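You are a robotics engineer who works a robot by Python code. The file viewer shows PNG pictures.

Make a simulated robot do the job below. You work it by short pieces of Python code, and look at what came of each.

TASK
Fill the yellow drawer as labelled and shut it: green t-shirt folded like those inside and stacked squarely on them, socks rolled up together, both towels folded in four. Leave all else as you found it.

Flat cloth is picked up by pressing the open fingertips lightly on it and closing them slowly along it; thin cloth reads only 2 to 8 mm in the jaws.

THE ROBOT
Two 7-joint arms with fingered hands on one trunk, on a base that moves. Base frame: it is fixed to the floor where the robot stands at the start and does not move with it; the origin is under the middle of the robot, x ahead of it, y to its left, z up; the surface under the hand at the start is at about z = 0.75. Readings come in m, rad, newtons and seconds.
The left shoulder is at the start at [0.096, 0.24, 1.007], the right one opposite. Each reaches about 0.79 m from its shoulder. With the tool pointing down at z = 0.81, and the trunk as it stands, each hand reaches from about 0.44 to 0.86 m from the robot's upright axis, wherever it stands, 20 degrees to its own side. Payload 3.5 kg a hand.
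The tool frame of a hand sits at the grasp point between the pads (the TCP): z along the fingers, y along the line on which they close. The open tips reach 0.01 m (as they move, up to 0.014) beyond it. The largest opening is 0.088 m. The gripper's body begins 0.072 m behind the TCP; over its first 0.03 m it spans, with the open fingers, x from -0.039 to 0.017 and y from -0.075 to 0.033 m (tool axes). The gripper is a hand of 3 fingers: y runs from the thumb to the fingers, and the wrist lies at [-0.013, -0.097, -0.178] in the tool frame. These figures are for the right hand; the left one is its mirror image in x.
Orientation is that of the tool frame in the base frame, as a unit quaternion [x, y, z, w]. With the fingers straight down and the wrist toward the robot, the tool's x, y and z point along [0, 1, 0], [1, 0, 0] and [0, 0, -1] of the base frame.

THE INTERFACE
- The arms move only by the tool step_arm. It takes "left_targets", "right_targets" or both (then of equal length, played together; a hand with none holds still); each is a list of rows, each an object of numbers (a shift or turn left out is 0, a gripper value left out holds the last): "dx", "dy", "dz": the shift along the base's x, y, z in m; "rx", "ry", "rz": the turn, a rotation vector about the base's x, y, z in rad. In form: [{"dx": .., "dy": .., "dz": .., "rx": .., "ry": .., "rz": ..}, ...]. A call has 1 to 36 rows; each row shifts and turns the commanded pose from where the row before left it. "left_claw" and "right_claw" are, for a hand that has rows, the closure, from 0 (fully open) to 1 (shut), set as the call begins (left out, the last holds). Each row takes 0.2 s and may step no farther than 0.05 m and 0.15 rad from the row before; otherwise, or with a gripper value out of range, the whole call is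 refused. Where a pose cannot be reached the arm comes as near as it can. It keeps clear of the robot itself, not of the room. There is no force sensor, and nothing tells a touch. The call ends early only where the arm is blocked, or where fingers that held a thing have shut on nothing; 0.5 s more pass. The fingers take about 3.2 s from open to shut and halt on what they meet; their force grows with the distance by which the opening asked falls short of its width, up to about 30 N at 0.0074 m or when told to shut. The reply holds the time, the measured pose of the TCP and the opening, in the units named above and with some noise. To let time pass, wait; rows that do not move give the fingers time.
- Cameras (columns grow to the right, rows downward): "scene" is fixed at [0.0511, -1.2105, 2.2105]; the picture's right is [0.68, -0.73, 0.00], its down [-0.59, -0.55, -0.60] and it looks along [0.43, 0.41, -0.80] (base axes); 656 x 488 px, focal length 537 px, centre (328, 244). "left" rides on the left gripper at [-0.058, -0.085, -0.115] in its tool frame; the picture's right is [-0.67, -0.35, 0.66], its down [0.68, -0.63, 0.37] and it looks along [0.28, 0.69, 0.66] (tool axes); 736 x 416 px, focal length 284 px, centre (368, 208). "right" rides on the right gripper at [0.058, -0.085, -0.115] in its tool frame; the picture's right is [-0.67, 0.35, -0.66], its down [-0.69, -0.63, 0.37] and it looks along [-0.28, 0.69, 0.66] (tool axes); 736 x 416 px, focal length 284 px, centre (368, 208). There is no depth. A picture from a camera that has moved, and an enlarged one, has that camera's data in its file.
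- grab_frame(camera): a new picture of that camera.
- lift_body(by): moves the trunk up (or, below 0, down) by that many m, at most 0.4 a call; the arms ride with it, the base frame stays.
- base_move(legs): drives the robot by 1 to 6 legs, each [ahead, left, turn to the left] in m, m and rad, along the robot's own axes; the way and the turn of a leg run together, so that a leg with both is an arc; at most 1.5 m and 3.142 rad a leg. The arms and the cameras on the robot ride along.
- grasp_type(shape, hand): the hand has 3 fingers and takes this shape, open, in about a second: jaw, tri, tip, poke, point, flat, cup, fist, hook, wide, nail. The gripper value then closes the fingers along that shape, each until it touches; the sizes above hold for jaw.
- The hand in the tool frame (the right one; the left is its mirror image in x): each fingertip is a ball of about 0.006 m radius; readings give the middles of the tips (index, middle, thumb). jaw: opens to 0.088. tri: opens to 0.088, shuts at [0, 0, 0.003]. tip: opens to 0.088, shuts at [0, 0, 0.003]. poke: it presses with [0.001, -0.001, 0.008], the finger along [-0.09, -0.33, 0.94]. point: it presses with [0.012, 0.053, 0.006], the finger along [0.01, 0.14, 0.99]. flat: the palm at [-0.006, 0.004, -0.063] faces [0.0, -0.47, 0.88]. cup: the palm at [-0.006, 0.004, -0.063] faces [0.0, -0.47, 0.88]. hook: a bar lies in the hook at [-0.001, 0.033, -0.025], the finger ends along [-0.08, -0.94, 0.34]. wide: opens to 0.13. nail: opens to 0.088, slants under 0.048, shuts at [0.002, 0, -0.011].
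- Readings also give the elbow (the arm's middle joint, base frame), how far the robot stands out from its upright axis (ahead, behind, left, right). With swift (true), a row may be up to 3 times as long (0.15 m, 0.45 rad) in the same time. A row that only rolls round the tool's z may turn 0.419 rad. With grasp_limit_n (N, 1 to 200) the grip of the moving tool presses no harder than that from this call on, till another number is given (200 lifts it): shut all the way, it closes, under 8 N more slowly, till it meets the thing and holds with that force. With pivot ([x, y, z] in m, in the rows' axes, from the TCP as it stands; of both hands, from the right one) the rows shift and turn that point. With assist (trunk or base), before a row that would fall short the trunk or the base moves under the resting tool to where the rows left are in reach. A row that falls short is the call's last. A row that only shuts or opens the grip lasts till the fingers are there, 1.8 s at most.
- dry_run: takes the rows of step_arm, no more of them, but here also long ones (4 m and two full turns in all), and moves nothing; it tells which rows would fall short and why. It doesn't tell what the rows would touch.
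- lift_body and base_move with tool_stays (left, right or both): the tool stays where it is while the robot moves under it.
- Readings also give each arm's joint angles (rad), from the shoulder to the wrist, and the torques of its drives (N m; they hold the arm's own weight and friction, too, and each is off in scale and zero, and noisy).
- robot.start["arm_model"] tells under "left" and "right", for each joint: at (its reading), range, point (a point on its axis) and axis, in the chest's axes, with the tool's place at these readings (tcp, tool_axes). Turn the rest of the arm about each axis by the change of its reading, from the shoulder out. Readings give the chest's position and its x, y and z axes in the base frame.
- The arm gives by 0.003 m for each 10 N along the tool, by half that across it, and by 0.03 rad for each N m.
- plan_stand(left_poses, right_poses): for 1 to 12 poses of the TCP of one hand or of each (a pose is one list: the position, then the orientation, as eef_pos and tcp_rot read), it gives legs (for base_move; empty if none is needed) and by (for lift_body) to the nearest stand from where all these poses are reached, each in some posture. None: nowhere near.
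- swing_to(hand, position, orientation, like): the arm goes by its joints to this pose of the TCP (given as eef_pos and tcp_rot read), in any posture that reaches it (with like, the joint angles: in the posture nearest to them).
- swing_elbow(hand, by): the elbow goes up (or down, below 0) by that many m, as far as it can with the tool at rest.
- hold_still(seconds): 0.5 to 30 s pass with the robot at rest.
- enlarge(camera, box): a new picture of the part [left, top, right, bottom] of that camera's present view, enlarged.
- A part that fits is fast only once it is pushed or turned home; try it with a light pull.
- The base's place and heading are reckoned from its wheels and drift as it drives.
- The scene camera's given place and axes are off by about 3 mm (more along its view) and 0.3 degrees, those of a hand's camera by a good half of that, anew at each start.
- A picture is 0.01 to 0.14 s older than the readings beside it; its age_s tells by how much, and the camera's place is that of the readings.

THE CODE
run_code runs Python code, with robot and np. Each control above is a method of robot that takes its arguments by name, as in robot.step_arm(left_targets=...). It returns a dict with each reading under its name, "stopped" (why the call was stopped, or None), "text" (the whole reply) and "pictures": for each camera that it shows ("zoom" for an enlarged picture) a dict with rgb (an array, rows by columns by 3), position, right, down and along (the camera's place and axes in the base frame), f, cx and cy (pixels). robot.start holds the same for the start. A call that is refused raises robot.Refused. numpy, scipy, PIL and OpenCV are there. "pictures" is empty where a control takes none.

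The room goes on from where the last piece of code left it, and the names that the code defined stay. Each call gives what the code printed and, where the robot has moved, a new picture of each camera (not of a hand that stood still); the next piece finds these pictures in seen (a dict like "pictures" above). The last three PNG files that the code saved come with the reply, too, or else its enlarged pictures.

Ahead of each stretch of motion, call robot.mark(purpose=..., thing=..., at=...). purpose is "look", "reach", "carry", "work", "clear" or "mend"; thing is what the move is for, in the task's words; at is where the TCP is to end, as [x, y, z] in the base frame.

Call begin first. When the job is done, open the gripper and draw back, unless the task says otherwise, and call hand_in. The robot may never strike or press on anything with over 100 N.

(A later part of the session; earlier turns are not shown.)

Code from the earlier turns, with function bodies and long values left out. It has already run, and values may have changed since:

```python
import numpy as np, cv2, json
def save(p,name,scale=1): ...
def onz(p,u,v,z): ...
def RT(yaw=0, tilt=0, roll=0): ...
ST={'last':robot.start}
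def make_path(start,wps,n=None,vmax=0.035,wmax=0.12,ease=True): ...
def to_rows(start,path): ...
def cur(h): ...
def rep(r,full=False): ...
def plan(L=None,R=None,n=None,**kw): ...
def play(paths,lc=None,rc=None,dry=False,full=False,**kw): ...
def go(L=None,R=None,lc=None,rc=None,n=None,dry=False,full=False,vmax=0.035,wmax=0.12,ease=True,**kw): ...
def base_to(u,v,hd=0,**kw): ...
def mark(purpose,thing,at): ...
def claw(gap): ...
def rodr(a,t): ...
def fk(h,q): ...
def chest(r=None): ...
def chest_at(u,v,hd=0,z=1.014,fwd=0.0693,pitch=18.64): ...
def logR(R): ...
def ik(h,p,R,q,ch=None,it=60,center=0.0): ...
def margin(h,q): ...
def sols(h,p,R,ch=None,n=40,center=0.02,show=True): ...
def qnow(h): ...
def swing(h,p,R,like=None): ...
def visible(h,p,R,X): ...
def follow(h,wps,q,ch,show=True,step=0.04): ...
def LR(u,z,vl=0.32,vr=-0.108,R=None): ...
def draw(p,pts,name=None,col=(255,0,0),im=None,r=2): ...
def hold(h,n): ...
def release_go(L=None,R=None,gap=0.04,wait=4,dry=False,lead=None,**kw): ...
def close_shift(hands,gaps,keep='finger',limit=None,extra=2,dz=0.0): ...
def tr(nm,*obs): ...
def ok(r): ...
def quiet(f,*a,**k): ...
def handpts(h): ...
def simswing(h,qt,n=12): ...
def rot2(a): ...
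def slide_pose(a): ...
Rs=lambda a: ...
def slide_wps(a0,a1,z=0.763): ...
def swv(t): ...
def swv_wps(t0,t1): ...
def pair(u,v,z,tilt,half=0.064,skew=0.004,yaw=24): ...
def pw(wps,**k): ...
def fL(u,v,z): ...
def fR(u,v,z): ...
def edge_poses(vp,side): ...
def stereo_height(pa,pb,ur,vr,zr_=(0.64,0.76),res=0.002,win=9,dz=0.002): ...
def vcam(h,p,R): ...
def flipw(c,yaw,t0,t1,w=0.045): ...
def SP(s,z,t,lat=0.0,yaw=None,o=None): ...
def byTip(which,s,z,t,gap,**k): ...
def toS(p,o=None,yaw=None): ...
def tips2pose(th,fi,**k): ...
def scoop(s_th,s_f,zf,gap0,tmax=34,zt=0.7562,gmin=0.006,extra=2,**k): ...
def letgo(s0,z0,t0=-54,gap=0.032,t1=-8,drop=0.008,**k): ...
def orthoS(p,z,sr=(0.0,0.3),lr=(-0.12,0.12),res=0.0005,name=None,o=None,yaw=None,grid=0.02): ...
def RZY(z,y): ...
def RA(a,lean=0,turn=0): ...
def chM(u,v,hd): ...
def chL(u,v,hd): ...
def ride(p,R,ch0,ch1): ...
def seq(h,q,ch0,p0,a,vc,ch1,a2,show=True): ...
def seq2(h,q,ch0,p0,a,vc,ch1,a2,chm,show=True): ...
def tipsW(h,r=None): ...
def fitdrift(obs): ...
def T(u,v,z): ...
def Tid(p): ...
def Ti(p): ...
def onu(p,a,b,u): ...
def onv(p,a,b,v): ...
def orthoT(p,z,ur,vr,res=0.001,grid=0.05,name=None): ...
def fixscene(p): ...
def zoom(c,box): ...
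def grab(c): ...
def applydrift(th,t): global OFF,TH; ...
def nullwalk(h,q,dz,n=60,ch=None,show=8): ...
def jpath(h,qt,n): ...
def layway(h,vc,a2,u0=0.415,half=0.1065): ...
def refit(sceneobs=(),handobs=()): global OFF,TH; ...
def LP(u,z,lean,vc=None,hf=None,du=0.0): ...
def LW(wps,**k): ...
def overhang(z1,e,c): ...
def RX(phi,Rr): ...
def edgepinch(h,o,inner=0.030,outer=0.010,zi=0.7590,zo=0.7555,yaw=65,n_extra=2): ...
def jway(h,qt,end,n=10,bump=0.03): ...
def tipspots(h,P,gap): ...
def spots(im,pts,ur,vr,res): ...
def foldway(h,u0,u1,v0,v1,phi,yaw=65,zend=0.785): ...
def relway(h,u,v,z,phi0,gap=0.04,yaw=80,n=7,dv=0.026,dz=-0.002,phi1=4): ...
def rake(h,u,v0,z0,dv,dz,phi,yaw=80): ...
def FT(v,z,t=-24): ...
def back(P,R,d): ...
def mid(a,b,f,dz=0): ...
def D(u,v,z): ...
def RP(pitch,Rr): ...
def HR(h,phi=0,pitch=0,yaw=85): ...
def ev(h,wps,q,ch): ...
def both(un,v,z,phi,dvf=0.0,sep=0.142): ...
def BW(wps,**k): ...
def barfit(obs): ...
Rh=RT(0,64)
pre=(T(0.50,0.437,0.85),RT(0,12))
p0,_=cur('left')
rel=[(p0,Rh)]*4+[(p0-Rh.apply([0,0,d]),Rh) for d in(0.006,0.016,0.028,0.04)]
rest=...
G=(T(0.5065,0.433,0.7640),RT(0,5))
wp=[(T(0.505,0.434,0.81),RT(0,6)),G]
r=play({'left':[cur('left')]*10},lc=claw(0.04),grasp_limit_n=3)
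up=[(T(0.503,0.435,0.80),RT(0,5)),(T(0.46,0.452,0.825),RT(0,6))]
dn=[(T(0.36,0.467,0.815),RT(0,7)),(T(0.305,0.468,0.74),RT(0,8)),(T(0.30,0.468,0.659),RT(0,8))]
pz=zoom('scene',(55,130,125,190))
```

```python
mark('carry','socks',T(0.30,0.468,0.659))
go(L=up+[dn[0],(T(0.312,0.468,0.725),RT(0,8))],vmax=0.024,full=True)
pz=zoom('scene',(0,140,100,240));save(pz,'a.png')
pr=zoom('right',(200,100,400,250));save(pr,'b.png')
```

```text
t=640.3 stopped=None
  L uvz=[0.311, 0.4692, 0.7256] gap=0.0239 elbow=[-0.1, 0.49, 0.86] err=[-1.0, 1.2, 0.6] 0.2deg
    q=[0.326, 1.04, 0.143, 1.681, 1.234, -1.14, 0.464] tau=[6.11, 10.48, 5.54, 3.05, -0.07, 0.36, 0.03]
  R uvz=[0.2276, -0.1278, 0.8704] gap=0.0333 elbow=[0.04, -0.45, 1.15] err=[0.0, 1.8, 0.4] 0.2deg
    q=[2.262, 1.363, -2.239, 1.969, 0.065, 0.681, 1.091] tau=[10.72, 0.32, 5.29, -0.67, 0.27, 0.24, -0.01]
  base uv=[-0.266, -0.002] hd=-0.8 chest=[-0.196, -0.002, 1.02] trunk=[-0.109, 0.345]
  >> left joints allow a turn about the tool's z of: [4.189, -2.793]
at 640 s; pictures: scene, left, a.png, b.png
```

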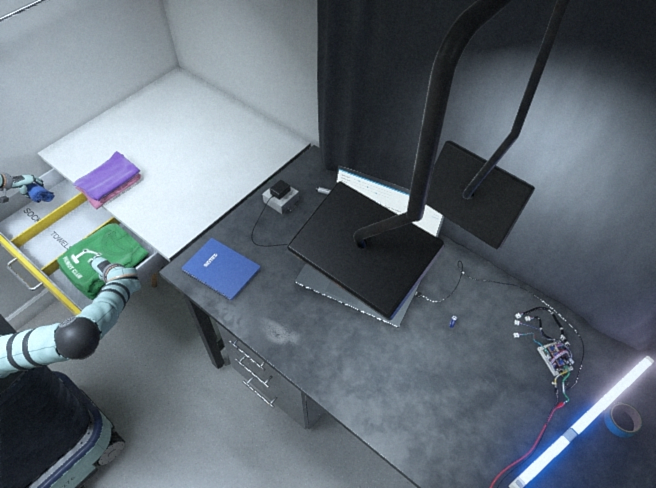

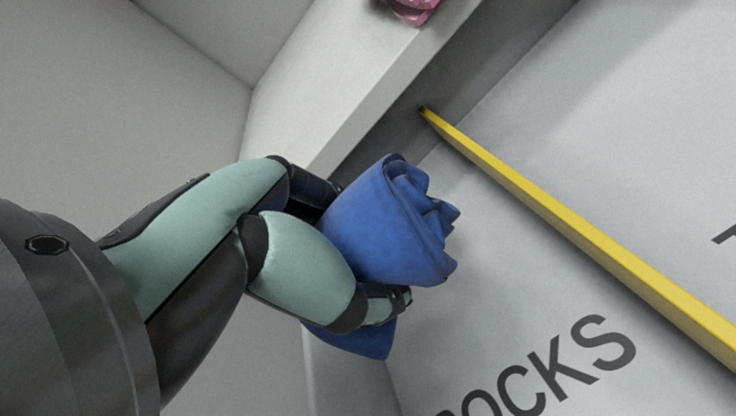

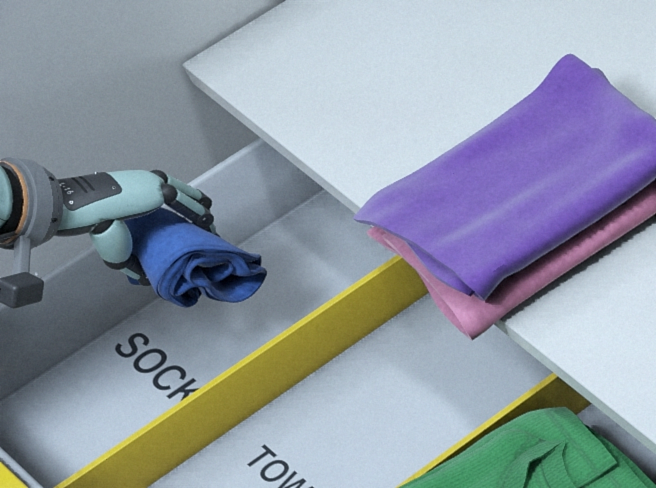

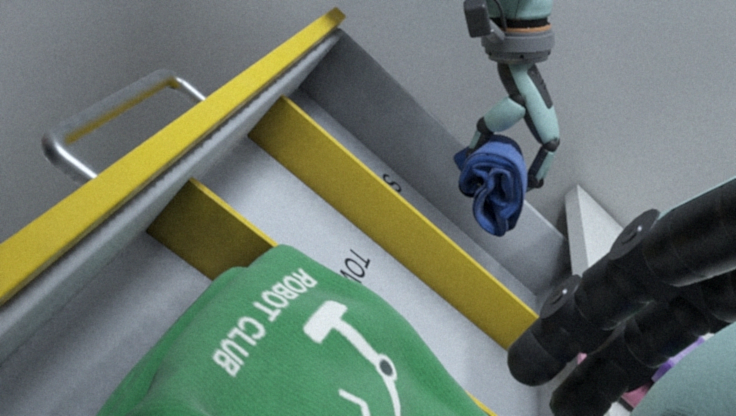

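```python
P=(T(0.305,0.468,0.6595),RT(0,9))
mark('carry','socks',P[0])
go(L=[P],vmax=0.016,full=True)
mark('clear','socks',T(0.30,0.468,0.76))
path=[(P[0]+D(0,0,0.0012*(i+1)),P[1]) for i in range(10)]+[(P[0]+D(-0.004*f,0,0.012+0.09*f),P[1]) for f in(0.08,0.22,0.45,0.72,1.0)]
play({'left':path},lc=0,grasp_limit_n=1)
pz=zoom('scene',(5,175,85,245));save(pz,'a.png')
pr=zoom('right',(290,100,390,190));save(pr,'b.png')
```

```text
t=641.6 stopped=None
  L uvz=[0.304, 0.4684, 0.6601] gap=0.0239 elbow=[-0.11, 0.47, 0.82] err=[-1.0, 0.4, 0.6] 0.3deg
    q=[0.291, 0.911, 0.113, 1.599, 1.11, -0.981, 0.326] tau=[4.92, 9.35, 5.11, 4.1, -0.1, 0.34, 0.05]
  R uvz=[0.2275, -0.1279, 0.8705] gap=0.0333 elbow=[0.04, -0.45, 1.15] err=[-0.1, 1.7, 0.5] 0.3deg
    q=[2.26, 1.363, -2.238, 1.969, 0.066, 0.681, 1.091] tau=[10.56, -0.13, 5.32, -0.87, 0.3, 0.27, 0.01]
  base uv=[-0.266, -0.002] hd=-0.8 chest=[-0.197, -0.002, 1.02] trunk=[-0.109, 0.345]
  >> left joints allow a turn about the tool's z of: [2.094, -2.793]
t=645.2 stopped=None
  L uvz=[0.3003, 0.4683, 0.7625] gap=0.0824 elbow=[-0.11, 0.5, 0.87] err=[-0.7, 0.3, 1.0] 0.3deg
  R uvz=[0.2276, -0.1279, 0.8703] gap=0.0333 elbow=[0.04, -0.45, 1.15] err=[-0.0, 1.7, 0.3] 0.2deg
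  base uv=[-0.266, -0.002] hd=-0.8 chest=[-0.197, -0.002, 1.02] trunk=[-0.109, 0.345]
  >> left joints allow a turn about the tool's z of: [4.363, -2.967]
at 645 s; pictures: scene, left, a.png, b.png
```

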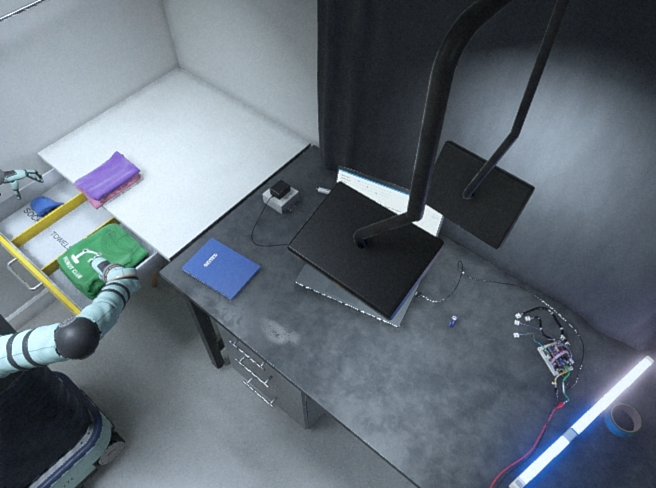

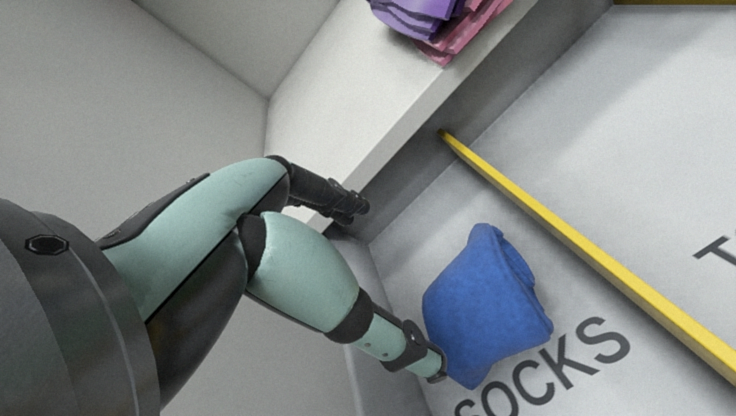

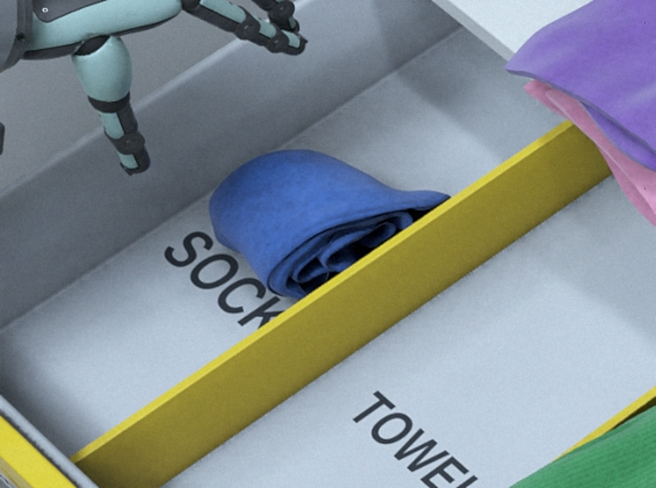

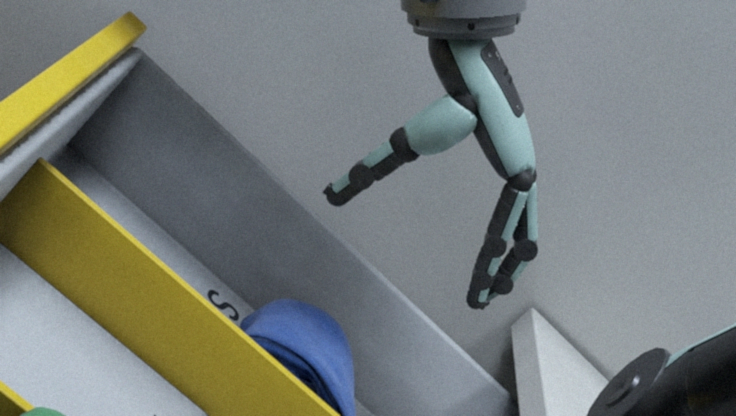

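```python
pl=grab('left');pr=grab('right');pzs=zoom('scene',(0,160,170,320))
prz=zoom('right',(200,100,400,250))
K=[T(0.128,v,0.642) for v in(0.21,0.3,0.38)]+[T(u,0.388,0.69) for u in(0.13,0.2,0.3,0.4)]+[T(u,0.197,0.69) for u in(0.13,0.2)]+[T(0.103,v,0.725) for v in(0.1,0.3,0.5)]+[T(0.122,v,0.725) for v in(0.1,0.3,0.5)]
draw(prz,K,'a.png')
draw(pl,[T(u,0.388,0.69) for u in(0.2,0.25,0.3,0.35,0.4,0.46)]+[T(0.463,v,0.642) for v in(0.21,0.3,0.38,0.45,0.53)]+[T(0.423,v,z) for v in(0.3,0.35,0.4,0.45) for z in(0.75,0.728)],'b.png')
AS=60
def HS(lean,a=None): return RA(AS if a is None else a,lean,-90)
c=chest()
o=follow('left',[((0.36,0.30,0.79),HS(112)),((0.45,0.28,0.755),HS(112)),((0.42,0.285,0.763),HS(112)),((0.33,0.297,0.735),HS(108)),((0.24,0.297,0.69),HS(112)),((0.265,0.297,0.677),HS(122)),((0.235,0.297,0.682),HS(136)),((0.225,0.31,0.78),HS(136))],[0.5,0.6,-0.3,1.9,1.6,-1.8,-2.2],c)
```

```text
l [0.36 0.3  0.79] e=0.000 m=0.33 [ 0.67  0.83  0.05  1.73  1.69 -1.79 -2.67] elb [-0.01  0.43  0.83] wr [0.25 0.38 0.94]
l [0.45 0.28 0.76] e=0.000 m=0.08 [ 0.94  0.68 -0.06  1.27  1.51 -1.65 -2.92] elb [0.06 0.38 0.84] wr [0.34 0.36 0.9 ]
l [0.42 0.29 0.76] e=0.000 m=0.18 [ 0.84  0.73 -0.05  1.44  1.56 -1.68 -2.83] elb [0.03 0.4  0.83] wr [0.31 0.36 0.91]
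l [0.33 0.3  0.74] e=0.000 m=0.17 [ 0.47  0.78  0.04  1.82  1.52 -1.54 -2.83] elb [-0.06  0.44  0.8 ] wr [0.21 0.37 0.88]
l [0.24 0.3  0.69] e=0.000 m=0.18 [ 0.17  0.82  0.06  2.03  1.49 -1.44 -2.82] elb [-0.15  0.45  0.8 ] wr [0.13 0.37 0.84]
l [0.27 0.3  0.68] e=0.000 m=0.25 [ 0.36  0.9  -0.07  1.87  1.64 -1.57 -2.7 ] elb [-0.09  0.46  0.82] wr [0.18 0.37 0.84]
l [0.24 0.3  0.68] e=0.000 m=0.41 [ 0.43  1.03 -0.17  1.86  1.91 -1.74 -2.49] elb [-0.07  0.48  0.85] wr [0.19 0.38 0.86]
l [0.23 0.31 0.78] e=0.000 m=0.53 [ 0.45  1.26 -0.05  1.98  2.19 -1.81 -2.34] elb [-0.07  0.51  0.92] wr [0.18 0.39 0.96]
at 645 s; pictures: a.png, b.png
```

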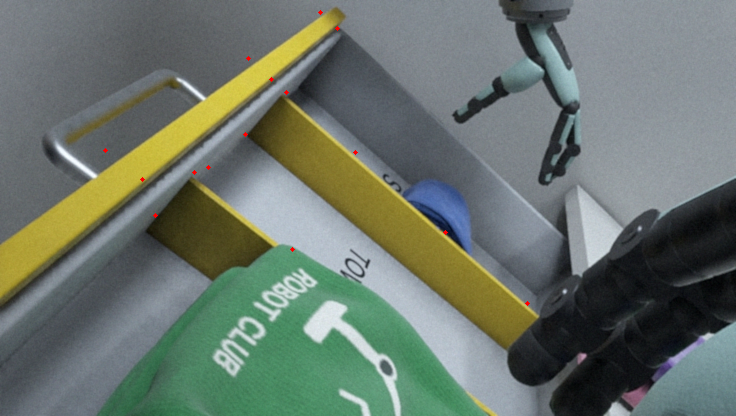

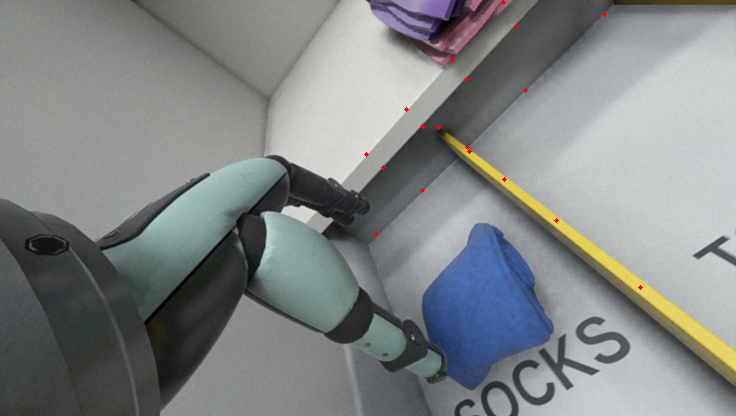

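```python
AS=54
PRE=(T(0.365,0.305,0.755),HS(112))
qs,e,_=ik('left',PRE[0],PRE[1],[0.67,0.83,0.05,1.73,1.69,-1.79,-2.55],c,it=80,center=0.004);print(np.round(qs,2),e)
n=12;wl=jway('left',qs,PRE,n,0.05)
for p_,R_ in wl: print(np.round(Ti(p_),3),'tips',np.round(Ti(tipspots('left',(p_,R_),0.078)),3).tolist(),'cam',np.round(Ti(p_+R_.apply([-0.058,-0.085,-0.115])),2))
ins=[(T(0.437,0.284,0.745),HS(112)),(T(0.42,0.284,0.763),HS(112)),(T(0.32,0.294,0.735),HS(107)),(T(0.238,0.294,0.688),HS(108)),(T(0.262,0.294,0.677),HS(122)),(T(0.235,0.296,0.682),HS(136)),(T(0.225,0.31,0.78),HS(136))]
r=go(L=wl+ins,dry=True,vmax=0.04,wmax=0.14)
```

```text
[ 0.68  0.6   0.23  1.59  1.66 -1.97 -2.88] 3.9570824767974927e-07
[0.297 0.467 0.774] tips [[0.341, 0.457, 0.777], [0.342, 0.47, 0.778], [0.252, 0.474, 0.765]] cam [0.19 0.41 0.87]
[0.296 0.467 0.78 ] tips [[0.338, 0.449, 0.78], [0.342, 0.462, 0.783], [0.254, 0.482, 0.774]] cam [0.18 0.42 0.87]
[0.298 0.466 0.785] tips [[0.335, 0.439, 0.78], [0.342, 0.45, 0.785], [0.26, 0.491, 0.782]] cam [0.18 0.43 0.87]
[0.303 0.462 0.788] tips [[0.332, 0.428, 0.778], [0.341, 0.436, 0.785], [0.273, 0.496, 0.79]] cam [0.17 0.44 0.87]
[0.312 0.454 0.79 ] tips [[0.33, 0.416, 0.774], [0.341, 0.419, 0.781], [0.292, 0.494, 0.798]] cam [0.18 0.46 0.87]
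[0.323 0.441 0.79 ] tips [[0.329, 0.402, 0.768], [0.34, 0.401, 0.776], [0.317, 0.484, 0.805]] cam [0.2  0.48 0.87]
[0.336 0.422 0.789] tips [[0.331, 0.387, 0.76], [0.341, 0.381, 0.769], [0.342, 0.462, 0.811]] cam [0.22 0.48 0.87]
[0.348 0.399 0.786] tips [[0.335, 0.371, 0.752], [0.341, 0.361, 0.76], [0.364, 0.431, 0.814]] cam [0.25 0.48 0.87]
[0.357 0.372 0.781] tips [[0.34, 0.354, 0.743], [0.342, 0.342, 0.75], [0.379, 0.395, 0.814]] cam [0.28 0.47 0.87]
[0.363 0.346 0.774] tips [[0.345, 0.336, 0.733], [0.343, 0.324, 0.739], [0.386, 0.359, 0.811]] cam [0.31 0.46 0.87]
[0.365 0.323 0.765] tips [[0.35, 0.32, 0.722], [0.345, 0.308, 0.727], [0.387, 0.327, 0.805]] cam [0.33 0.44 0.86]
[0.365 0.305 0.755] tips [[0.353, 0.307, 0.711], [0.345, 0.296, 0.714], [0.384, 0.303, 0.796]] cam [0.34 0.42 0.86]
dry 48 rows: left hand would fall short: row 16 (row 16: joint 7 at its end (1 is at the shoulder); short by 0.007 m and 0.0 rad; another posture of the arm reaches the last pose; with assist the robot looks for a place from which the rows are in reach)
left fingertips at the last pose, as now bent (base frame): [[0.177, 0.316, 0.745], [0.169, 0.305, 0.748], [0.243, 0.318, 0.815]]
at 645 s; pictures: scene
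```

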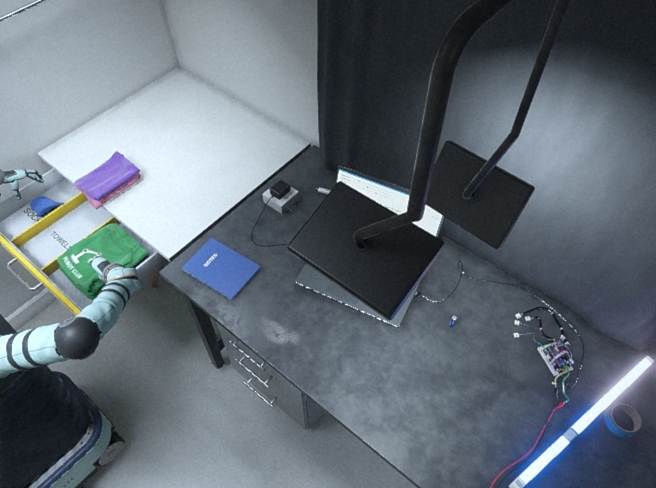

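```python
for a in(62,70,80,90):
    print('a',a)
    wps=[((0.365,0.30,0.755),HS(112,a)),((0.437,0.284,0.745),HS(112,a)),((0.42,0.284,0.763),HS(112,a)),((0.32,0.294,0.735),HS(107,a)),((0.238,0.294,0.688),HS(110,a)),((0.262,0.294,0.677),HS(122,a)),((0.235,0.296,0.682),HS(136,a))]
    o=follow('left',wps,[0.67,0.83,0.05,1.73,1.69,-1.79,-2.55],c)
```

```text
a 62
l [0.37 0.3  0.76] e=0.000 m=0.28 [ 0.64  0.81 -0.01  1.69  1.58 -1.67 -2.72] elb [-0.02  0.43  0.82] wr [0.25 0.37 0.91]
l [0.44 0.28 0.74] e=0.000 m=0.14 [ 0.88  0.72 -0.11  1.35  1.5  -1.59 -2.87] elb [0.04 0.39 0.83] wr [0.32 0.36 0.9 ]
l [0.42 0.28 0.76] e=0.000 m=0.22 [ 0.84  0.77 -0.11  1.47  1.55 -1.63 -2.78] elb [0.03 0.41 0.84] wr [0.31 0.36 0.91]
l [0.32 0.29 0.74] e=0.000 m=0.23 [ 0.43  0.84 -0.    1.89  1.47 -1.45 -2.77] elb [-0.07  0.45  0.81] wr [0.19 0.37 0.88]
l [0.24 0.29 0.69] e=0.000 m=0.22 [ 0.14  0.88 -0.01  2.07  1.39 -1.3  -2.78] elb [-0.15  0.47  0.81] wr [0.12 0.37 0.83]
l [0.26 0.29 0.68] e=0.000 m=0.30 [ 0.36  0.98 -0.15  1.9   1.6  -1.47 -2.64] elb [-0.09  0.48  0.83] wr [0.18 0.37 0.85]
l [0.24 0.3  0.68] e=0.000 m=0.46 [ 0.45  1.09 -0.24  1.88  1.88 -1.65 -2.46] elb [-0.07  0.49  0.87] wr [0.19 0.37 0.87]
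a 70
l [0.37 0.3  0.76] e=0.000 m=0.47 [ 0.64  0.85 -0.09  1.76  1.46 -1.62 -2.53] elb [-0.02  0.44  0.83] wr [0.24 0.35 0.91]
l [0.44 0.28 0.74] e=0.000 m=0.34 [ 0.87  0.75 -0.19  1.43  1.38 -1.54 -2.66] elb [0.04 0.4  0.84] wr [0.31 0.33 0.9 ]
l [0.42 0.28 0.76] e=0.000 m=0.42 [ 0.84  0.8  -0.19  1.54  1.43 -1.59 -2.58] elb [0.03 0.41 0.84] wr [0.3  0.33 0.92]
l [0.32 0.29 0.74] e=0.000 m=0.45 [ 0.43  0.89 -0.1   1.96  1.31 -1.41 -2.54] elb [-0.07  0.46  0.82] wr [0.18 0.34 0.88]
l [0.24 0.29 0.69] e=0.000 m=0.38 [ 0.16  0.93 -0.09  2.13  1.2  -1.28 -2.52] elb [-0.15  0.47  0.82] wr [0.11 0.34 0.84]
l [0.26 0.29 0.68] e=0.000 m=0.45 [ 0.38  1.01 -0.23  1.97  1.46 -1.46 -2.41] elb [-0.08  0.48  0.84] wr [0.17 0.34 0.85]
l [0.24 0.3  0.68] e=0.000 m=0.55 [ 0.49  1.12 -0.32  1.95  1.77 -1.65 -2.26] elb [-0.06  0.49  0.87] wr [0.19 0.34 0.87]
a 80
l [0.37 0.3  0.76] e=0.000 m=0.69 [ 0.67  0.85 -0.17  1.83  1.31 -1.67 -2.27] elb [-0.01  0.44  0.83] wr [0.24 0.32 0.91]
l [0.44 0.28 0.74] e=0.000 m=0.60 [ 0.89  0.75 -0.27  1.49  1.23 -1.57 -2.4 ] elb [0.04 0.4  0.84] wr [0.31 0.3  0.9 ]
l [0.42 0.28 0.76] e=0.000 m=0.68 [ 0.86  0.8  -0.26  1.6   1.29 -1.63 -2.32] elb [0.04 0.41 0.84] wr [0.29 0.3  0.92]
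l [0.32 0.29 0.74] e=0.000 m=0.50 [ 0.47  0.91 -0.19  2.02  1.14 -1.48 -2.23] elb [-0.06  0.46  0.82] wr [0.18 0.31 0.88]
l [0.24 0.29 0.69] e=0.000 m=0.32 [ 0.2   0.94 -0.19  2.19  1.01 -1.38 -2.19] elb [-0.13  0.47  0.82] wr [0.1  0.31 0.84]
l [0.26 0.29 0.68] e=0.000 m=0.39 [ 0.43  1.   -0.3   2.03  1.32 -1.57 -2.12] elb [-0.07  0.47  0.84] wr [0.16 0.31 0.85]
l [0.24 0.3  0.68] e=0.000 m=0.49 [ 0.54  1.1  -0.38  2.01  1.66 -1.77 -1.98] elb [-0.05  0.49  0.87] wr [0.18 0.31 0.88]
a 90
l [0.37 0.3  0.76] e=0.000 m=0.66 [ 0.72  0.84 -0.25  1.86  1.2  -1.77 -2.  ] elb [0.   0.43 0.83] wr [0.24 0.29 0.91]
l [0.44 0.28 0.74] e=0.000 m=0.82 [ 0.92  0.74 -0.35  1.52  1.11 -1.65 -2.15] elb [0.05 0.39 0.84] wr [0.31 0.27 0.9 ]
l [0.42 0.28 0.76] e=0.000 m=0.89 [ 0.9   0.78 -0.33  1.63  1.17 -1.73 -2.07] elb [0.05 0.4  0.84] wr [0.29 0.27 0.92]
l [0.32 0.29 0.74] e=0.000 m=0.47 [ 0.54  0.9  -0.29  2.05  1.02 -1.62 -1.94] elb [-0.05  0.45  0.82] wr [0.18 0.28 0.88]
l [0.24 0.29 0.69] e=0.000 m=0.29 [ 0.28  0.94 -0.32  2.23  0.9  -1.55 -1.87] elb [-0.11  0.47  0.82] wr [0.1  0.28 0.84]
l [0.26 0.29 0.68] e=0.000 m=0.36 [ 0.49  0.96 -0.38  2.06  1.23 -1.74 -1.84] elb [-0.06  0.46  0.83] wr [0.16 0.28 0.85]
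l [0.24 0.3  0.68] e=0.000 m=0.46 [ 0.61  1.05 -0.44  2.04  1.61 -1.95 -1.7 ] elb [-0.03  0.47  0.86] wr [0.18 0.28 0.88]
at 645 s; pictures: none, as the robot has not moved
```

```python
AS=75
PRE=(T(0.36,0.292,0.755),HS(112))
qs,e,_=ik('left',PRE[0],PRE[1],[0.65,0.85,-0.13,1.8,1.4,-1.65,-2.4],c,it=80,center=0.002);print(np.round(qs,2),e)
n=12;wl=jway('left',qs,PRE,n,0.045)
for p_,R_ in wl[::2]: print(np.round(Ti(p_),3),'tips',np.round(Ti(tipspots('left',(p_,R_),0.078)),3).tolist())
ins=[(T(0.437,0.284,0.745),HS(112)),(T(0.42,0.284,0.763),HS(112)),(T(0.32,0.294,0.735),HS(110)),(T(0.24,0.294,0.695),HS(116)),(T(0.265,0.294,0.677),HS(122)),(T(0.24,0.296,0.682),HS(136)),(T(0.235,0.30,0.78),HS(136))]
r=go(L=wl+ins,dry=True,vmax=0.04,wmax=0.14)
if ok(r):
    mark('reach','towels',T(0.437,0.284,0.745))
    go(L=wl,lc=claw(0.072),vmax=0.04,wmax=0.14,full=True)
    pl=grab('left');pz=zoom('scene',(40,135,150,230));save(pz,'a.png')
    print(ST['last']['left_fingertips'])
```

```text
[ 0.65  0.9  -0.18  1.83  1.38 -1.59 -2.35] 1.1504613523994693e-08
[0.297 0.463 0.773] tips [[0.341, 0.452, 0.775], [0.343, 0.466, 0.777], [0.253, 0.469, 0.764]]
[0.301 0.45  0.781] tips [[0.338, 0.424, 0.777], [0.344, 0.435, 0.782], [0.262, 0.474, 0.778]]
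[0.313 0.429 0.787] tips [[0.334, 0.392, 0.77], [0.345, 0.396, 0.778], [0.291, 0.468, 0.796]]
[0.333 0.395 0.788] tips [[0.334, 0.361, 0.758], [0.344, 0.356, 0.766], [0.333, 0.434, 0.812]]
[0.351 0.35  0.782] tips [[0.339, 0.332, 0.742], [0.344, 0.32, 0.748], [0.367, 0.374, 0.817]]
[0.359 0.307 0.766] tips [[0.345, 0.306, 0.722], [0.344, 0.292, 0.725], [0.379, 0.313, 0.806]]
dry 43 rows: every row is in reach
left fingertips at the last pose, as now bent (base frame): [[0.186, 0.309, 0.746], [0.182, 0.295, 0.746], [0.253, 0.309, 0.815]]
t=651.3 stopped=None
  L uvz=[0.3594, 0.2921, 0.7558] gap=0.0749 elbow=[-0.01, 0.48, 0.89] err=[-0.6, 0.1, 0.8] 0.1deg
    q=[0.726, 1.124, -0.408, 1.859, 1.414, -1.354, -2.293] tau=[8.53, 7.67, 5.8, 2.35, -0.18, 0.18, -0.01]
  R uvz=[0.2276, -0.1281, 0.8705] gap=0.0333 elbow=[0.04, -0.45, 1.15] err=[-0.0, 1.5, 0.5] 0.3deg
    q=[2.262, 1.365, -2.239, 1.97, 0.065, 0.681, 1.091] tau=[10.58, 0.58, 5.5, -0.92, 0.28, 0.21, -0.02]
  base uv=[-0.266, -0.002] hd=-0.8 chest=[-0.196, -0.002, 1.02] trunk=[-0.109, 0.345]
  >> left joints allow a turn about the tool's z of: [3.665, -4.363]
[[-0.0055, 0.039, 0.0051], [0.0089, 0.0426, 0.0029], [-0.0004, -0.0428, 0.0018]]
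at 651 s; pictures: scene, left, a.png
```

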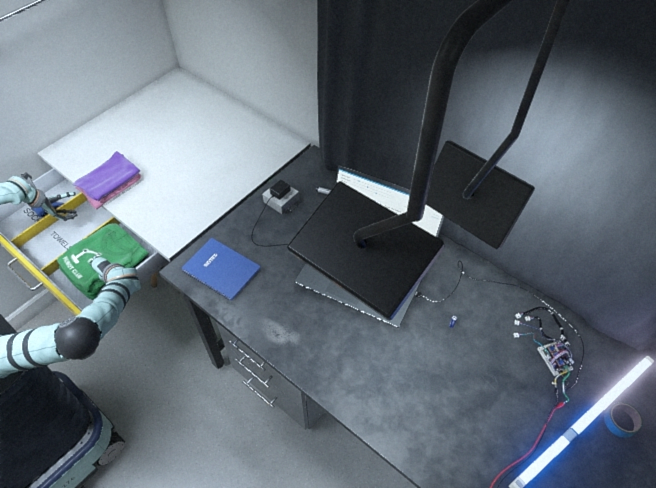

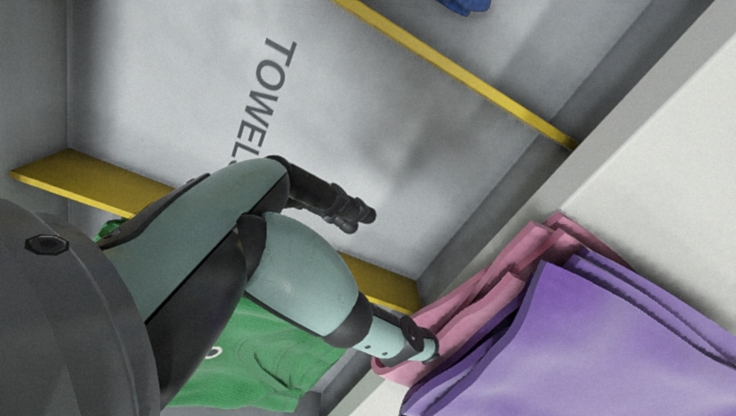

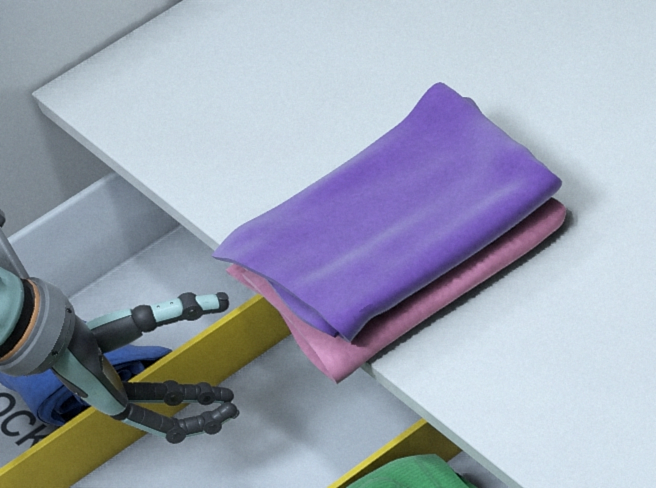

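```python
plz=zoom('left',(350,190,650,416));save(plz,'a.png')
pzz=zoom('scene',(70,178,108,212));save(pzz,'b.png')
tr('purple top near-left',(pl,542,261),(pz,213,257))
tr('purple near-right',(pl,402,408),(pz,350,342))
tr('pink near-right',(pl,376,372),(pz,337,383))
print('floor corners',np.round(Ti(onz(pl,68,148,0.642)),3),np.round(Ti(onz(pl,416,280,0.642)),3),'div top',np.round(Ti(onz(pl,12,175,0.69)),3),np.round(Ti(onz(pl,410,312,0.69)),3),np.round(Ti(onz(pl,345,2,0.69)),3),np.round(Ti(onz(pl,570,143,0.69)),3))
print('table edge',np.round(Ti(onz(pl,600,125,0.75)),4),np.round(Ti(onz(pl,680,50,0.75)),4))
```

```text
purple top near-left [0.404  0.343  0.7845] [0.0005, 0.0005]
purple near-right [0.4205 0.2078 0.7811] [0.0005, 0.0005]
pink near-right [0.401  0.2055 0.7603] [0.0029, 0.0029]
floor corners [0.128 0.194 0.642] [0.464 0.2   0.642] div top [0.132 0.193 0.69 ] [0.449 0.199 0.69 ] [0.288 0.387 0.69 ] [0.452 0.389 0.69 ]
table edge [0.4075 0.3972 0.75  ] [0.4105 0.4309 0.75  ]
at 651 s; pictures: a.png, b.png
```

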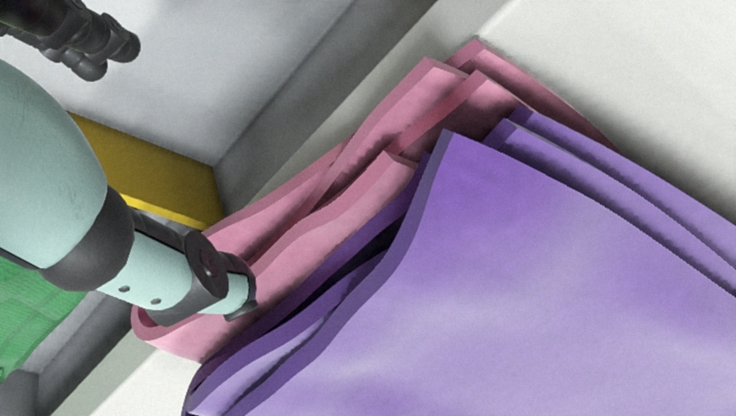

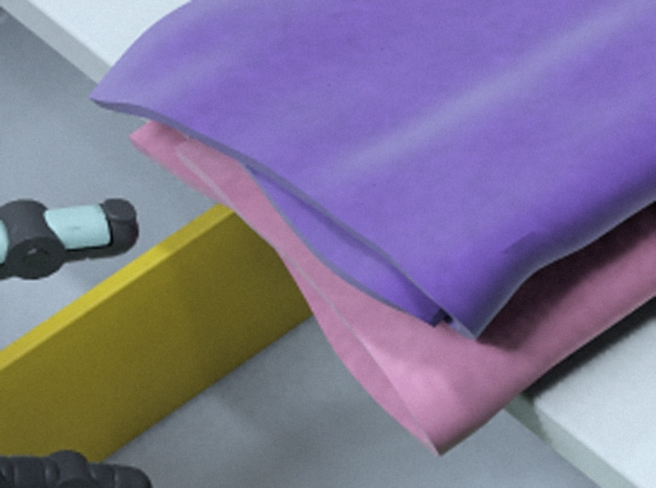

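```python
def byThumb(u,v,z,lean,g=0.0428):
    Rr=HS(lean);return (T(u,v,z)-Rr.apply([0,-g,0.002]),Rr)
app=[byThumb(0.43,0.283,0.797,112),byThumb(0.463,0.28,0.794,112)]
prs=[byThumb(0.465,0.28,0.7875,112),byThumb(0.465,0.28,0.782,112),byThumb(0.465,0.28,0.7795,112)]
drag=[byThumb(0.465-0.036*f,0.28+0.003*f,0.7795,112+4*f) for f in(0.06,0.18,0.34,0.5,0.66,0.82,0.94,1.0)]
path=make_path(cur('left'),app,vmax=0.02)+prs
for P_ in(app[1],prs[-1],drag[-1]): print(np.round(Ti(P_[0]),4),np.round(Ti(tipspots('left',P_,0.072)),3).tolist())
r=play({'left':path+drag},dry=True)
if ok(r):
    mark('reach','towels',prs[-1][0])
    play({'left':path},full=True,grasp_limit_n=16)
    print(ST['last']['left_fingertips'],np.round(Ti(tipsW('left')),4))
    pzz=zoom('scene',(60,165,120,220));save(pzz,'b.png')
```

```text
[0.4452 0.2805 0.755 ] [[0.433, 0.285, 0.715], [0.43, 0.271, 0.716], [0.464, 0.28, 0.793]]
[0.4472 0.2805 0.7405] [[0.435, 0.285, 0.7], [0.432, 0.271, 0.701], [0.466, 0.28, 0.779]]
[0.4085 0.2835 0.7419] [[0.394, 0.288, 0.702], [0.391, 0.274, 0.704], [0.43, 0.283, 0.779]]
dry 16 rows: every row is in reach
left fingertips at the last pose, as now bent (base frame): [[0.379, 0.303, 0.705], [0.374, 0.29, 0.705], [0.412, 0.301, 0.781]]
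t=653.4 stopped=None
  L uvz=[0.4462, 0.2809, 0.7419] gap=0.0705 elbow=[0.05, 0.43, 0.88] err=[-1.0, 0.3, 1.4] 0.2deg
    q=[0.972, 0.925, -0.504, 1.449, 1.395, -1.332, -2.491] tau=[11.3, 6.91, 4.85, 2.51, -0.12, 0.05, 0.0]
  R uvz=[0.2275, -0.1284, 0.8704] gap=0.0333 elbow=[0.04, -0.45, 1.15] err=[-0.1, 1.2, 0.4] 0.3deg
    q=[2.262, 1.365, -2.239, 1.97, 0.065, 0.681, 1.091] tau=[10.7, -0.22, 5.68, -1.02, 0.27, 0.24, -0.02]
  base uv=[-0.266, -0.002] hd=-0.8 chest=[-0.196, -0.003, 1.02] trunk=[-0.109, 0.345]
  >> left joints allow a turn about the tool's z of: [4.014, -4.363]
[[-0.0054, 0.0423, 0.003], [0.0089, 0.0426, 0.0029], [0.0004, -0.0435, 0.0023]] [[0.4344 0.2852 0.701 ]
 [0.4308 0.2714 0.7022]
 [0.4644 0.2799 0.7815]]
at 653 s; pictures: scene, left, b.png
```

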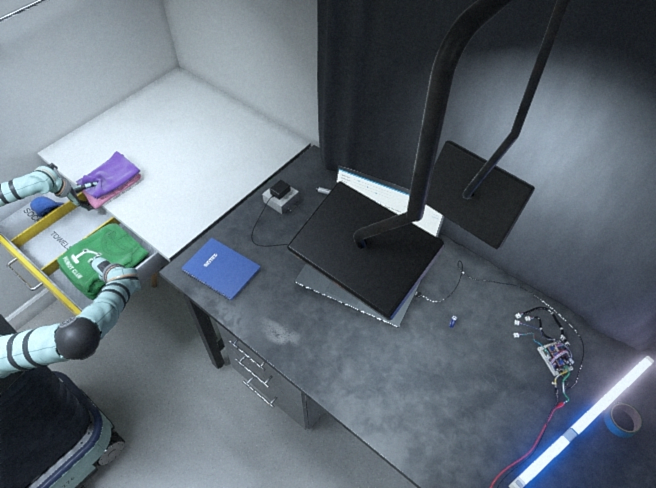

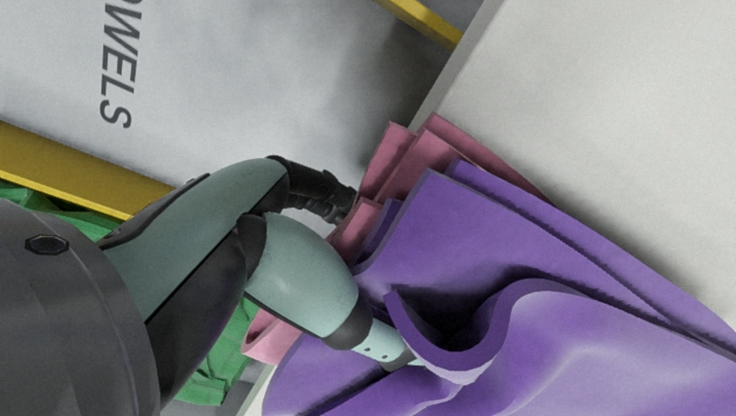

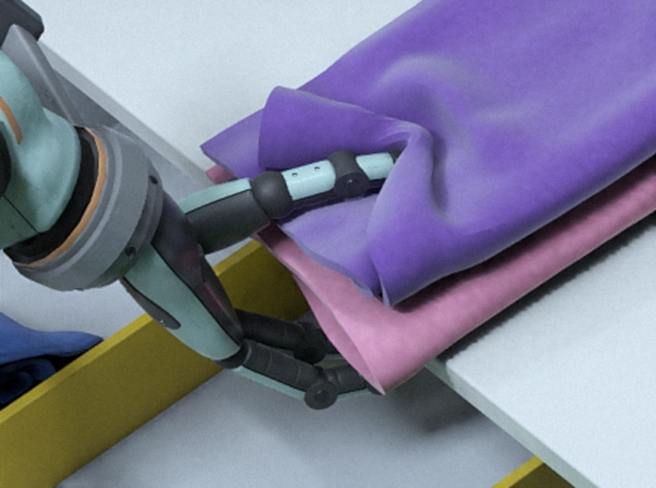

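```python
mark('mend','purple towel',byThumb(0.40,0.284,0.805,112)[0])
go(L=[byThumb(0.463,0.28,0.789,112),byThumb(0.435,0.281,0.795,112),byThumb(0.40,0.284,0.805,112)],vmax=0.012)
pzz=zoom('scene',(60,155,130,220));save(pzz,'b.png')
```

```text
t=655.4 stopped=None
  L uvz=[0.3811, 0.2845, 0.7671] gap=0.0718 elbow=[0.01, 0.47, 0.89] err=[-1.1, -0.0, 1.1] 0.2deg
  R uvz=[0.2276, -0.1282, 0.8704] gap=0.0333 elbow=[0.04, -0.45, 1.15] err=[-0.0, 1.4, 0.4] 0.2deg
  base uv=[-0.266, -0.002] hd=-0.8 chest=[-0.196, -0.002, 1.02] trunk=[-0.109, 0.345]
  >> left joints allow a turn about the tool's z of: [3.665, -4.712]
at 655 s; pictures: scene, left, b.png
```

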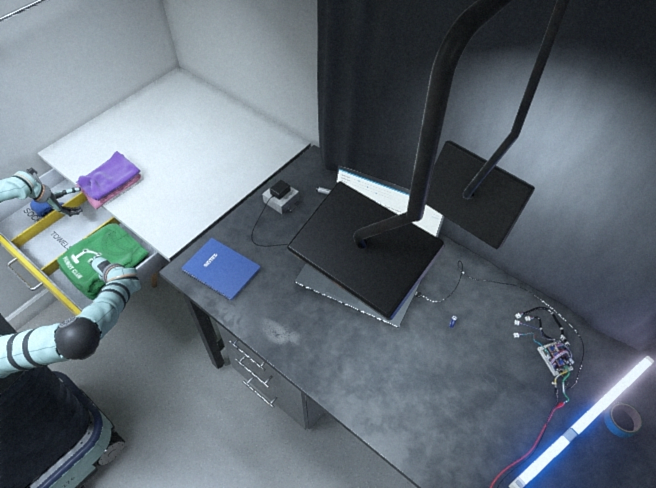

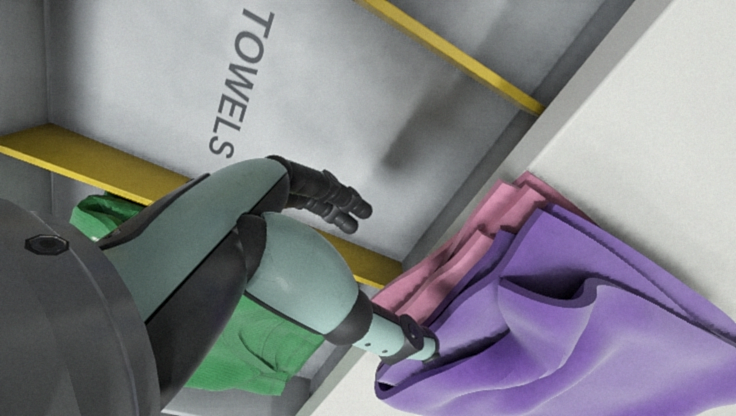

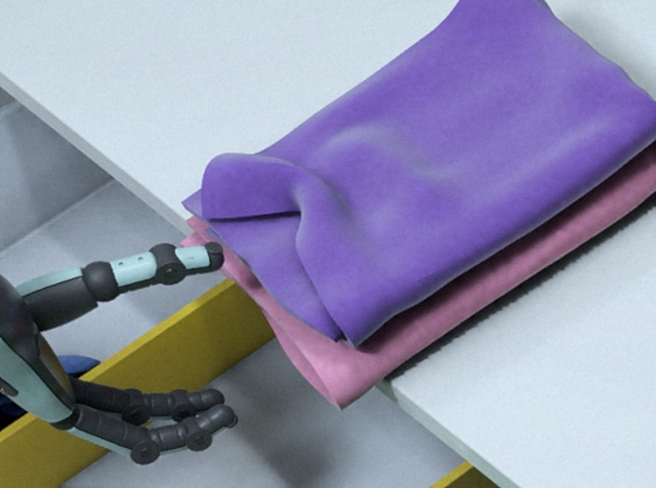

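```python
pl=grab('left');plz=zoom('left',(360,180,700,416));save(plz,'a.png')
pzz=zoom('scene',(72,163,118,203));save(pzz,'b.png')
prz=zoom('right',(330,200,450,280));save(prz,'c.png')
```

```text
at 655 s; pictures: a.png, b.png, c.png
```

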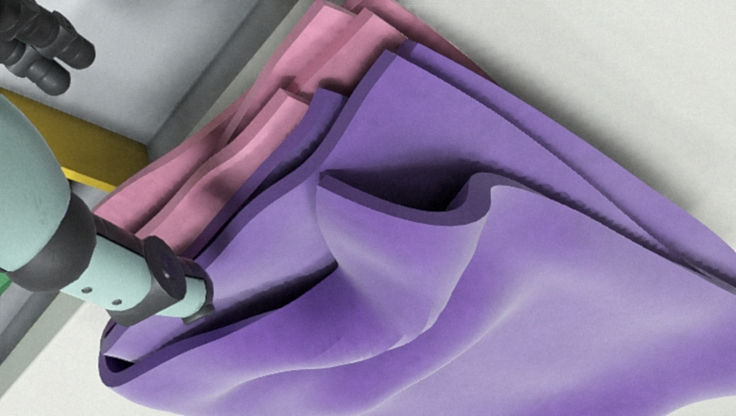

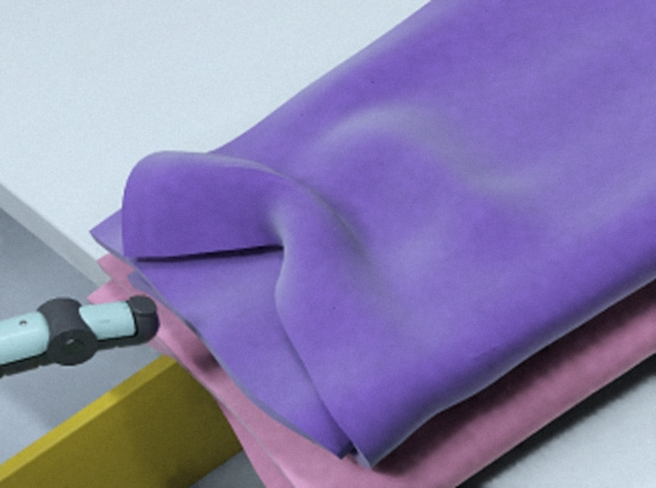

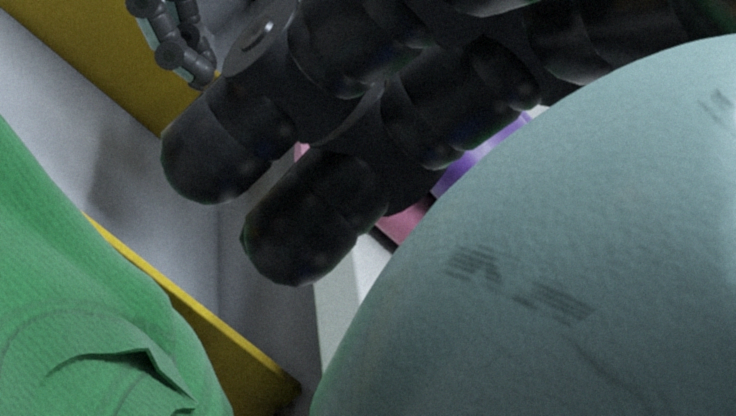

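```python
tr('corner',(plz,318,182),(pzz,123,257))
tr('2nd layer corner',(plz,396,55),(pzz,90,233))
tr('crest side',(plz,480,218),(pzz,150,156))
tr('crest side2',(plz,455,224),(pzz,138,164))
tr('notch',(plz,338,268),(pzz,284,244))
tr('crest mid',(plz,430,328),(pzz,290,178))
tr('near right',(plz,103,378),(pzz,370,468))
for z in(0.78,0.785,0.79): print(z,np.round(Ti(onz(plz,500,184,z)),3),np.round(Ti(onz(plz,600,225,z)),3),np.round(Ti(onz(plz,730,290,z)),3))
```

```text
corner [0.4163 0.3184 0.7972] [0.0, 0.0]
2nd layer corner [0.4202 0.3504 0.7822] [0.0, 0.0]
crest side [0.4415 0.3339 0.8096] [0.0004, 0.0004]
crest side2 [0.4363 0.3311 0.8114] [0.0003, 0.0003]
notch [0.4511 0.2916 0.7924] [0.0002, 0.0002]
crest mid [0.4645 0.298  0.8085] [0.002, 0.002]
near right [0.4191 0.2043 0.7895] [0.003, 0.003]
0.78 [0.483 0.332 0.78 ] [0.527 0.335 0.78 ] [0.602 0.335 0.78 ]
0.785 [0.476 0.334 0.785] [0.517 0.336 0.785] [0.588 0.337 0.785]
0.79 [0.468 0.336 0.79 ] [0.507 0.338 0.79 ] [0.575 0.338 0.79 ]
at 655 s; pictures: none, as the robot has not moved
```

```python
def byFing(u,v,z,lean,a=None,g=0.0425):
    Rr=HS(lean,a);return (T(u,v,z)-Rr.apply([0.0017,g,0.003]),Rr)
over=[byFing(0.375,0.285,0.80,115,78),byFing(0.42,0.287,0.838,119,80),byFing(0.50,0.29,0.836,120,82),byFing(0.518,0.29,0.818,120,82)]
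stroke=[byFing(0.492,0.294,0.795,120,82),byFing(0.46,0.30,0.791,120,81),byFing(0.428,0.31,0.790,120,80),byFing(0.395,0.318,0.794,120,78)]
o=follow('left',[(tuple(Ti(cur('left')[0])),cur('left')[1])]+[(tuple(Ti(p)),R_) for p,R_ in over+stroke],qnow('left'),chest())
pa=make_path(cur('left'),over,vmax=0.03);pb=make_path(pa[-1],stroke,vmax=0.011)
r=play({'left':pa+pb},dry=True)
if ok(r):
    mark('mend','purple towel',stroke[-1][0])
    play({'left':pa+pb},full=True)
    pzz=zoom('scene',(60,150,130,220));save(pzz,'b.png')
```

```text
l [0.38 0.28 0.77] e=0.000 m=0.69 [ 0.84  1.09 -0.47  1.76  1.44 -1.36 -2.31] elb [0.01 0.47 0.9 ] wr [0.26 0.32 0.92]
l [0.39 0.29 0.84] e=0.000 m=0.74 [ 1.03  1.17 -0.5   1.76  1.65 -1.59 -2.15] elb [0.04 0.47 0.94] wr [0.27 0.31 1.  ]
l [0.44 0.29 0.88] e=0.000 m=0.83 [ 1.28  1.07 -0.58  1.47  1.77 -1.77 -2.17] elb [0.08 0.43 0.96] wr [0.33 0.31 1.05]
l [0.52 0.29 0.87] e=0.000 m=0.56 [ 1.51  0.82 -0.61  0.9   1.63 -1.72 -2.44] elb [0.14 0.36 0.98] wr [0.41 0.3  1.05]
l [0.54 0.29 0.86] e=0.000 m=0.42 [ 1.56  0.74 -0.62  0.71  1.57 -1.63 -2.58] elb [0.15 0.33 0.99] wr [0.43 0.3  1.03]
l [0.51 0.3  0.83] e=0.000 m=0.55 [ 1.41  0.83 -0.6   0.97  1.59 -1.65 -2.46] elb [0.13 0.37 0.96] wr [0.41 0.31 1.01]
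l [0.48 0.3  0.83] e=0.000 m=0.64 [ 1.3   0.93 -0.58  1.2   1.64 -1.68 -2.36] elb [0.1  0.4  0.94] wr [0.37 0.32 1.  ]
l [0.45 0.31 0.83] e=0.000 m=0.69 [ 1.19  1.03 -0.54  1.38  1.69 -1.68 -2.31] elb [0.08 0.43 0.94] wr [0.34 0.33 1.  ]
l [0.41 0.32 0.83] e=0.000 m=0.71 [ 1.09  1.13 -0.49  1.54  1.76 -1.67 -2.29] elb [0.05 0.46 0.94] wr [0.31 0.34 1.  ]
dry 25 rows: every row is in reach
left fingertips at the last pose, as now bent (base frame): [[0.376, 0.341, 0.795], [0.375, 0.327, 0.796], [0.418, 0.339, 0.869]]
t=660.9 stopped=None
  L uvz=[0.4135, 0.3206, 0.833] gap=0.0731 elbow=[0.05, 0.46, 0.95] err=[-0.5, 0.3, 0.9] 0.2deg
    q=[1.091, 1.147, -0.497, 1.564, 1.765, -1.669, -2.271] tau=[11.35, 8.11, 5.81, 1.91, -0.09, 0.07, -0.06]
  R uvz=[0.2277, -0.1282, 0.8703] gap=0.0333 elbow=[0.04, -0.45, 1.15] err=[0.1, 1.4, 0.3] 0.2deg
    q=[2.264, 1.365, -2.239, 1.972, 0.065, 0.681, 1.091] tau=[10.96, 0.34, 5.27, -0.36, 0.24, 0.21, 0.05]
  base uv=[-0.266, -0.002] hd=-0.8 chest=[-0.196, -0.002, 1.02] trunk=[-0.109, 0.345]
  >> left joints allow a turn about the tool's z of: [3.665, -6.283]
at 661 s; pictures: scene, left, b.png
```

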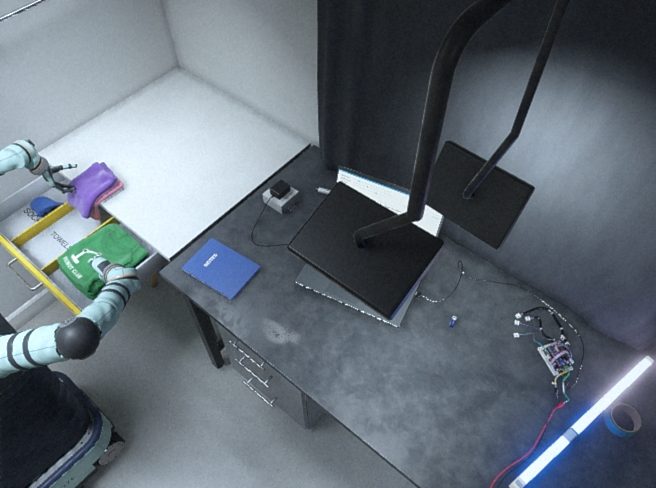

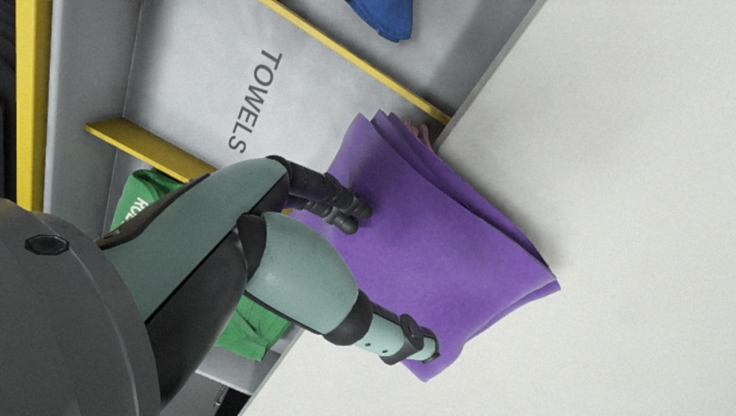

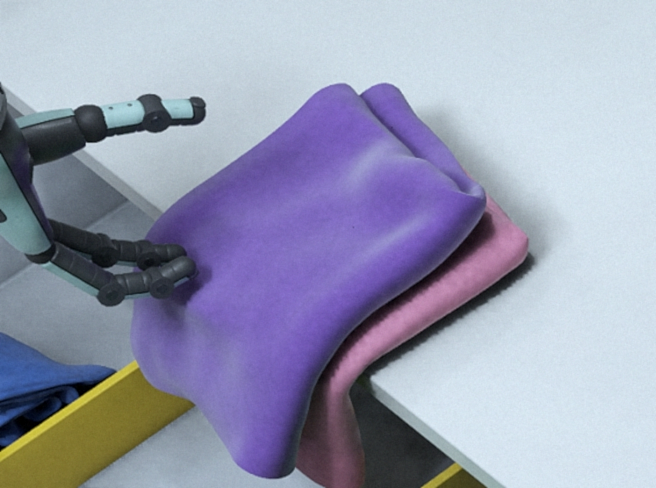

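```python
pl=grab('left');pr=grab('right')
plz=zoom('left',(270,90,590,400));save(plz,'a.png')
pzz=zoom('scene',(55,150,140,230));save(pzz,'b.png')
prz=zoom('right',(290,150,450,300));save(prz,'c.png')
```

```text
at 661 s; pictures: a.png, b.png, c.png
```

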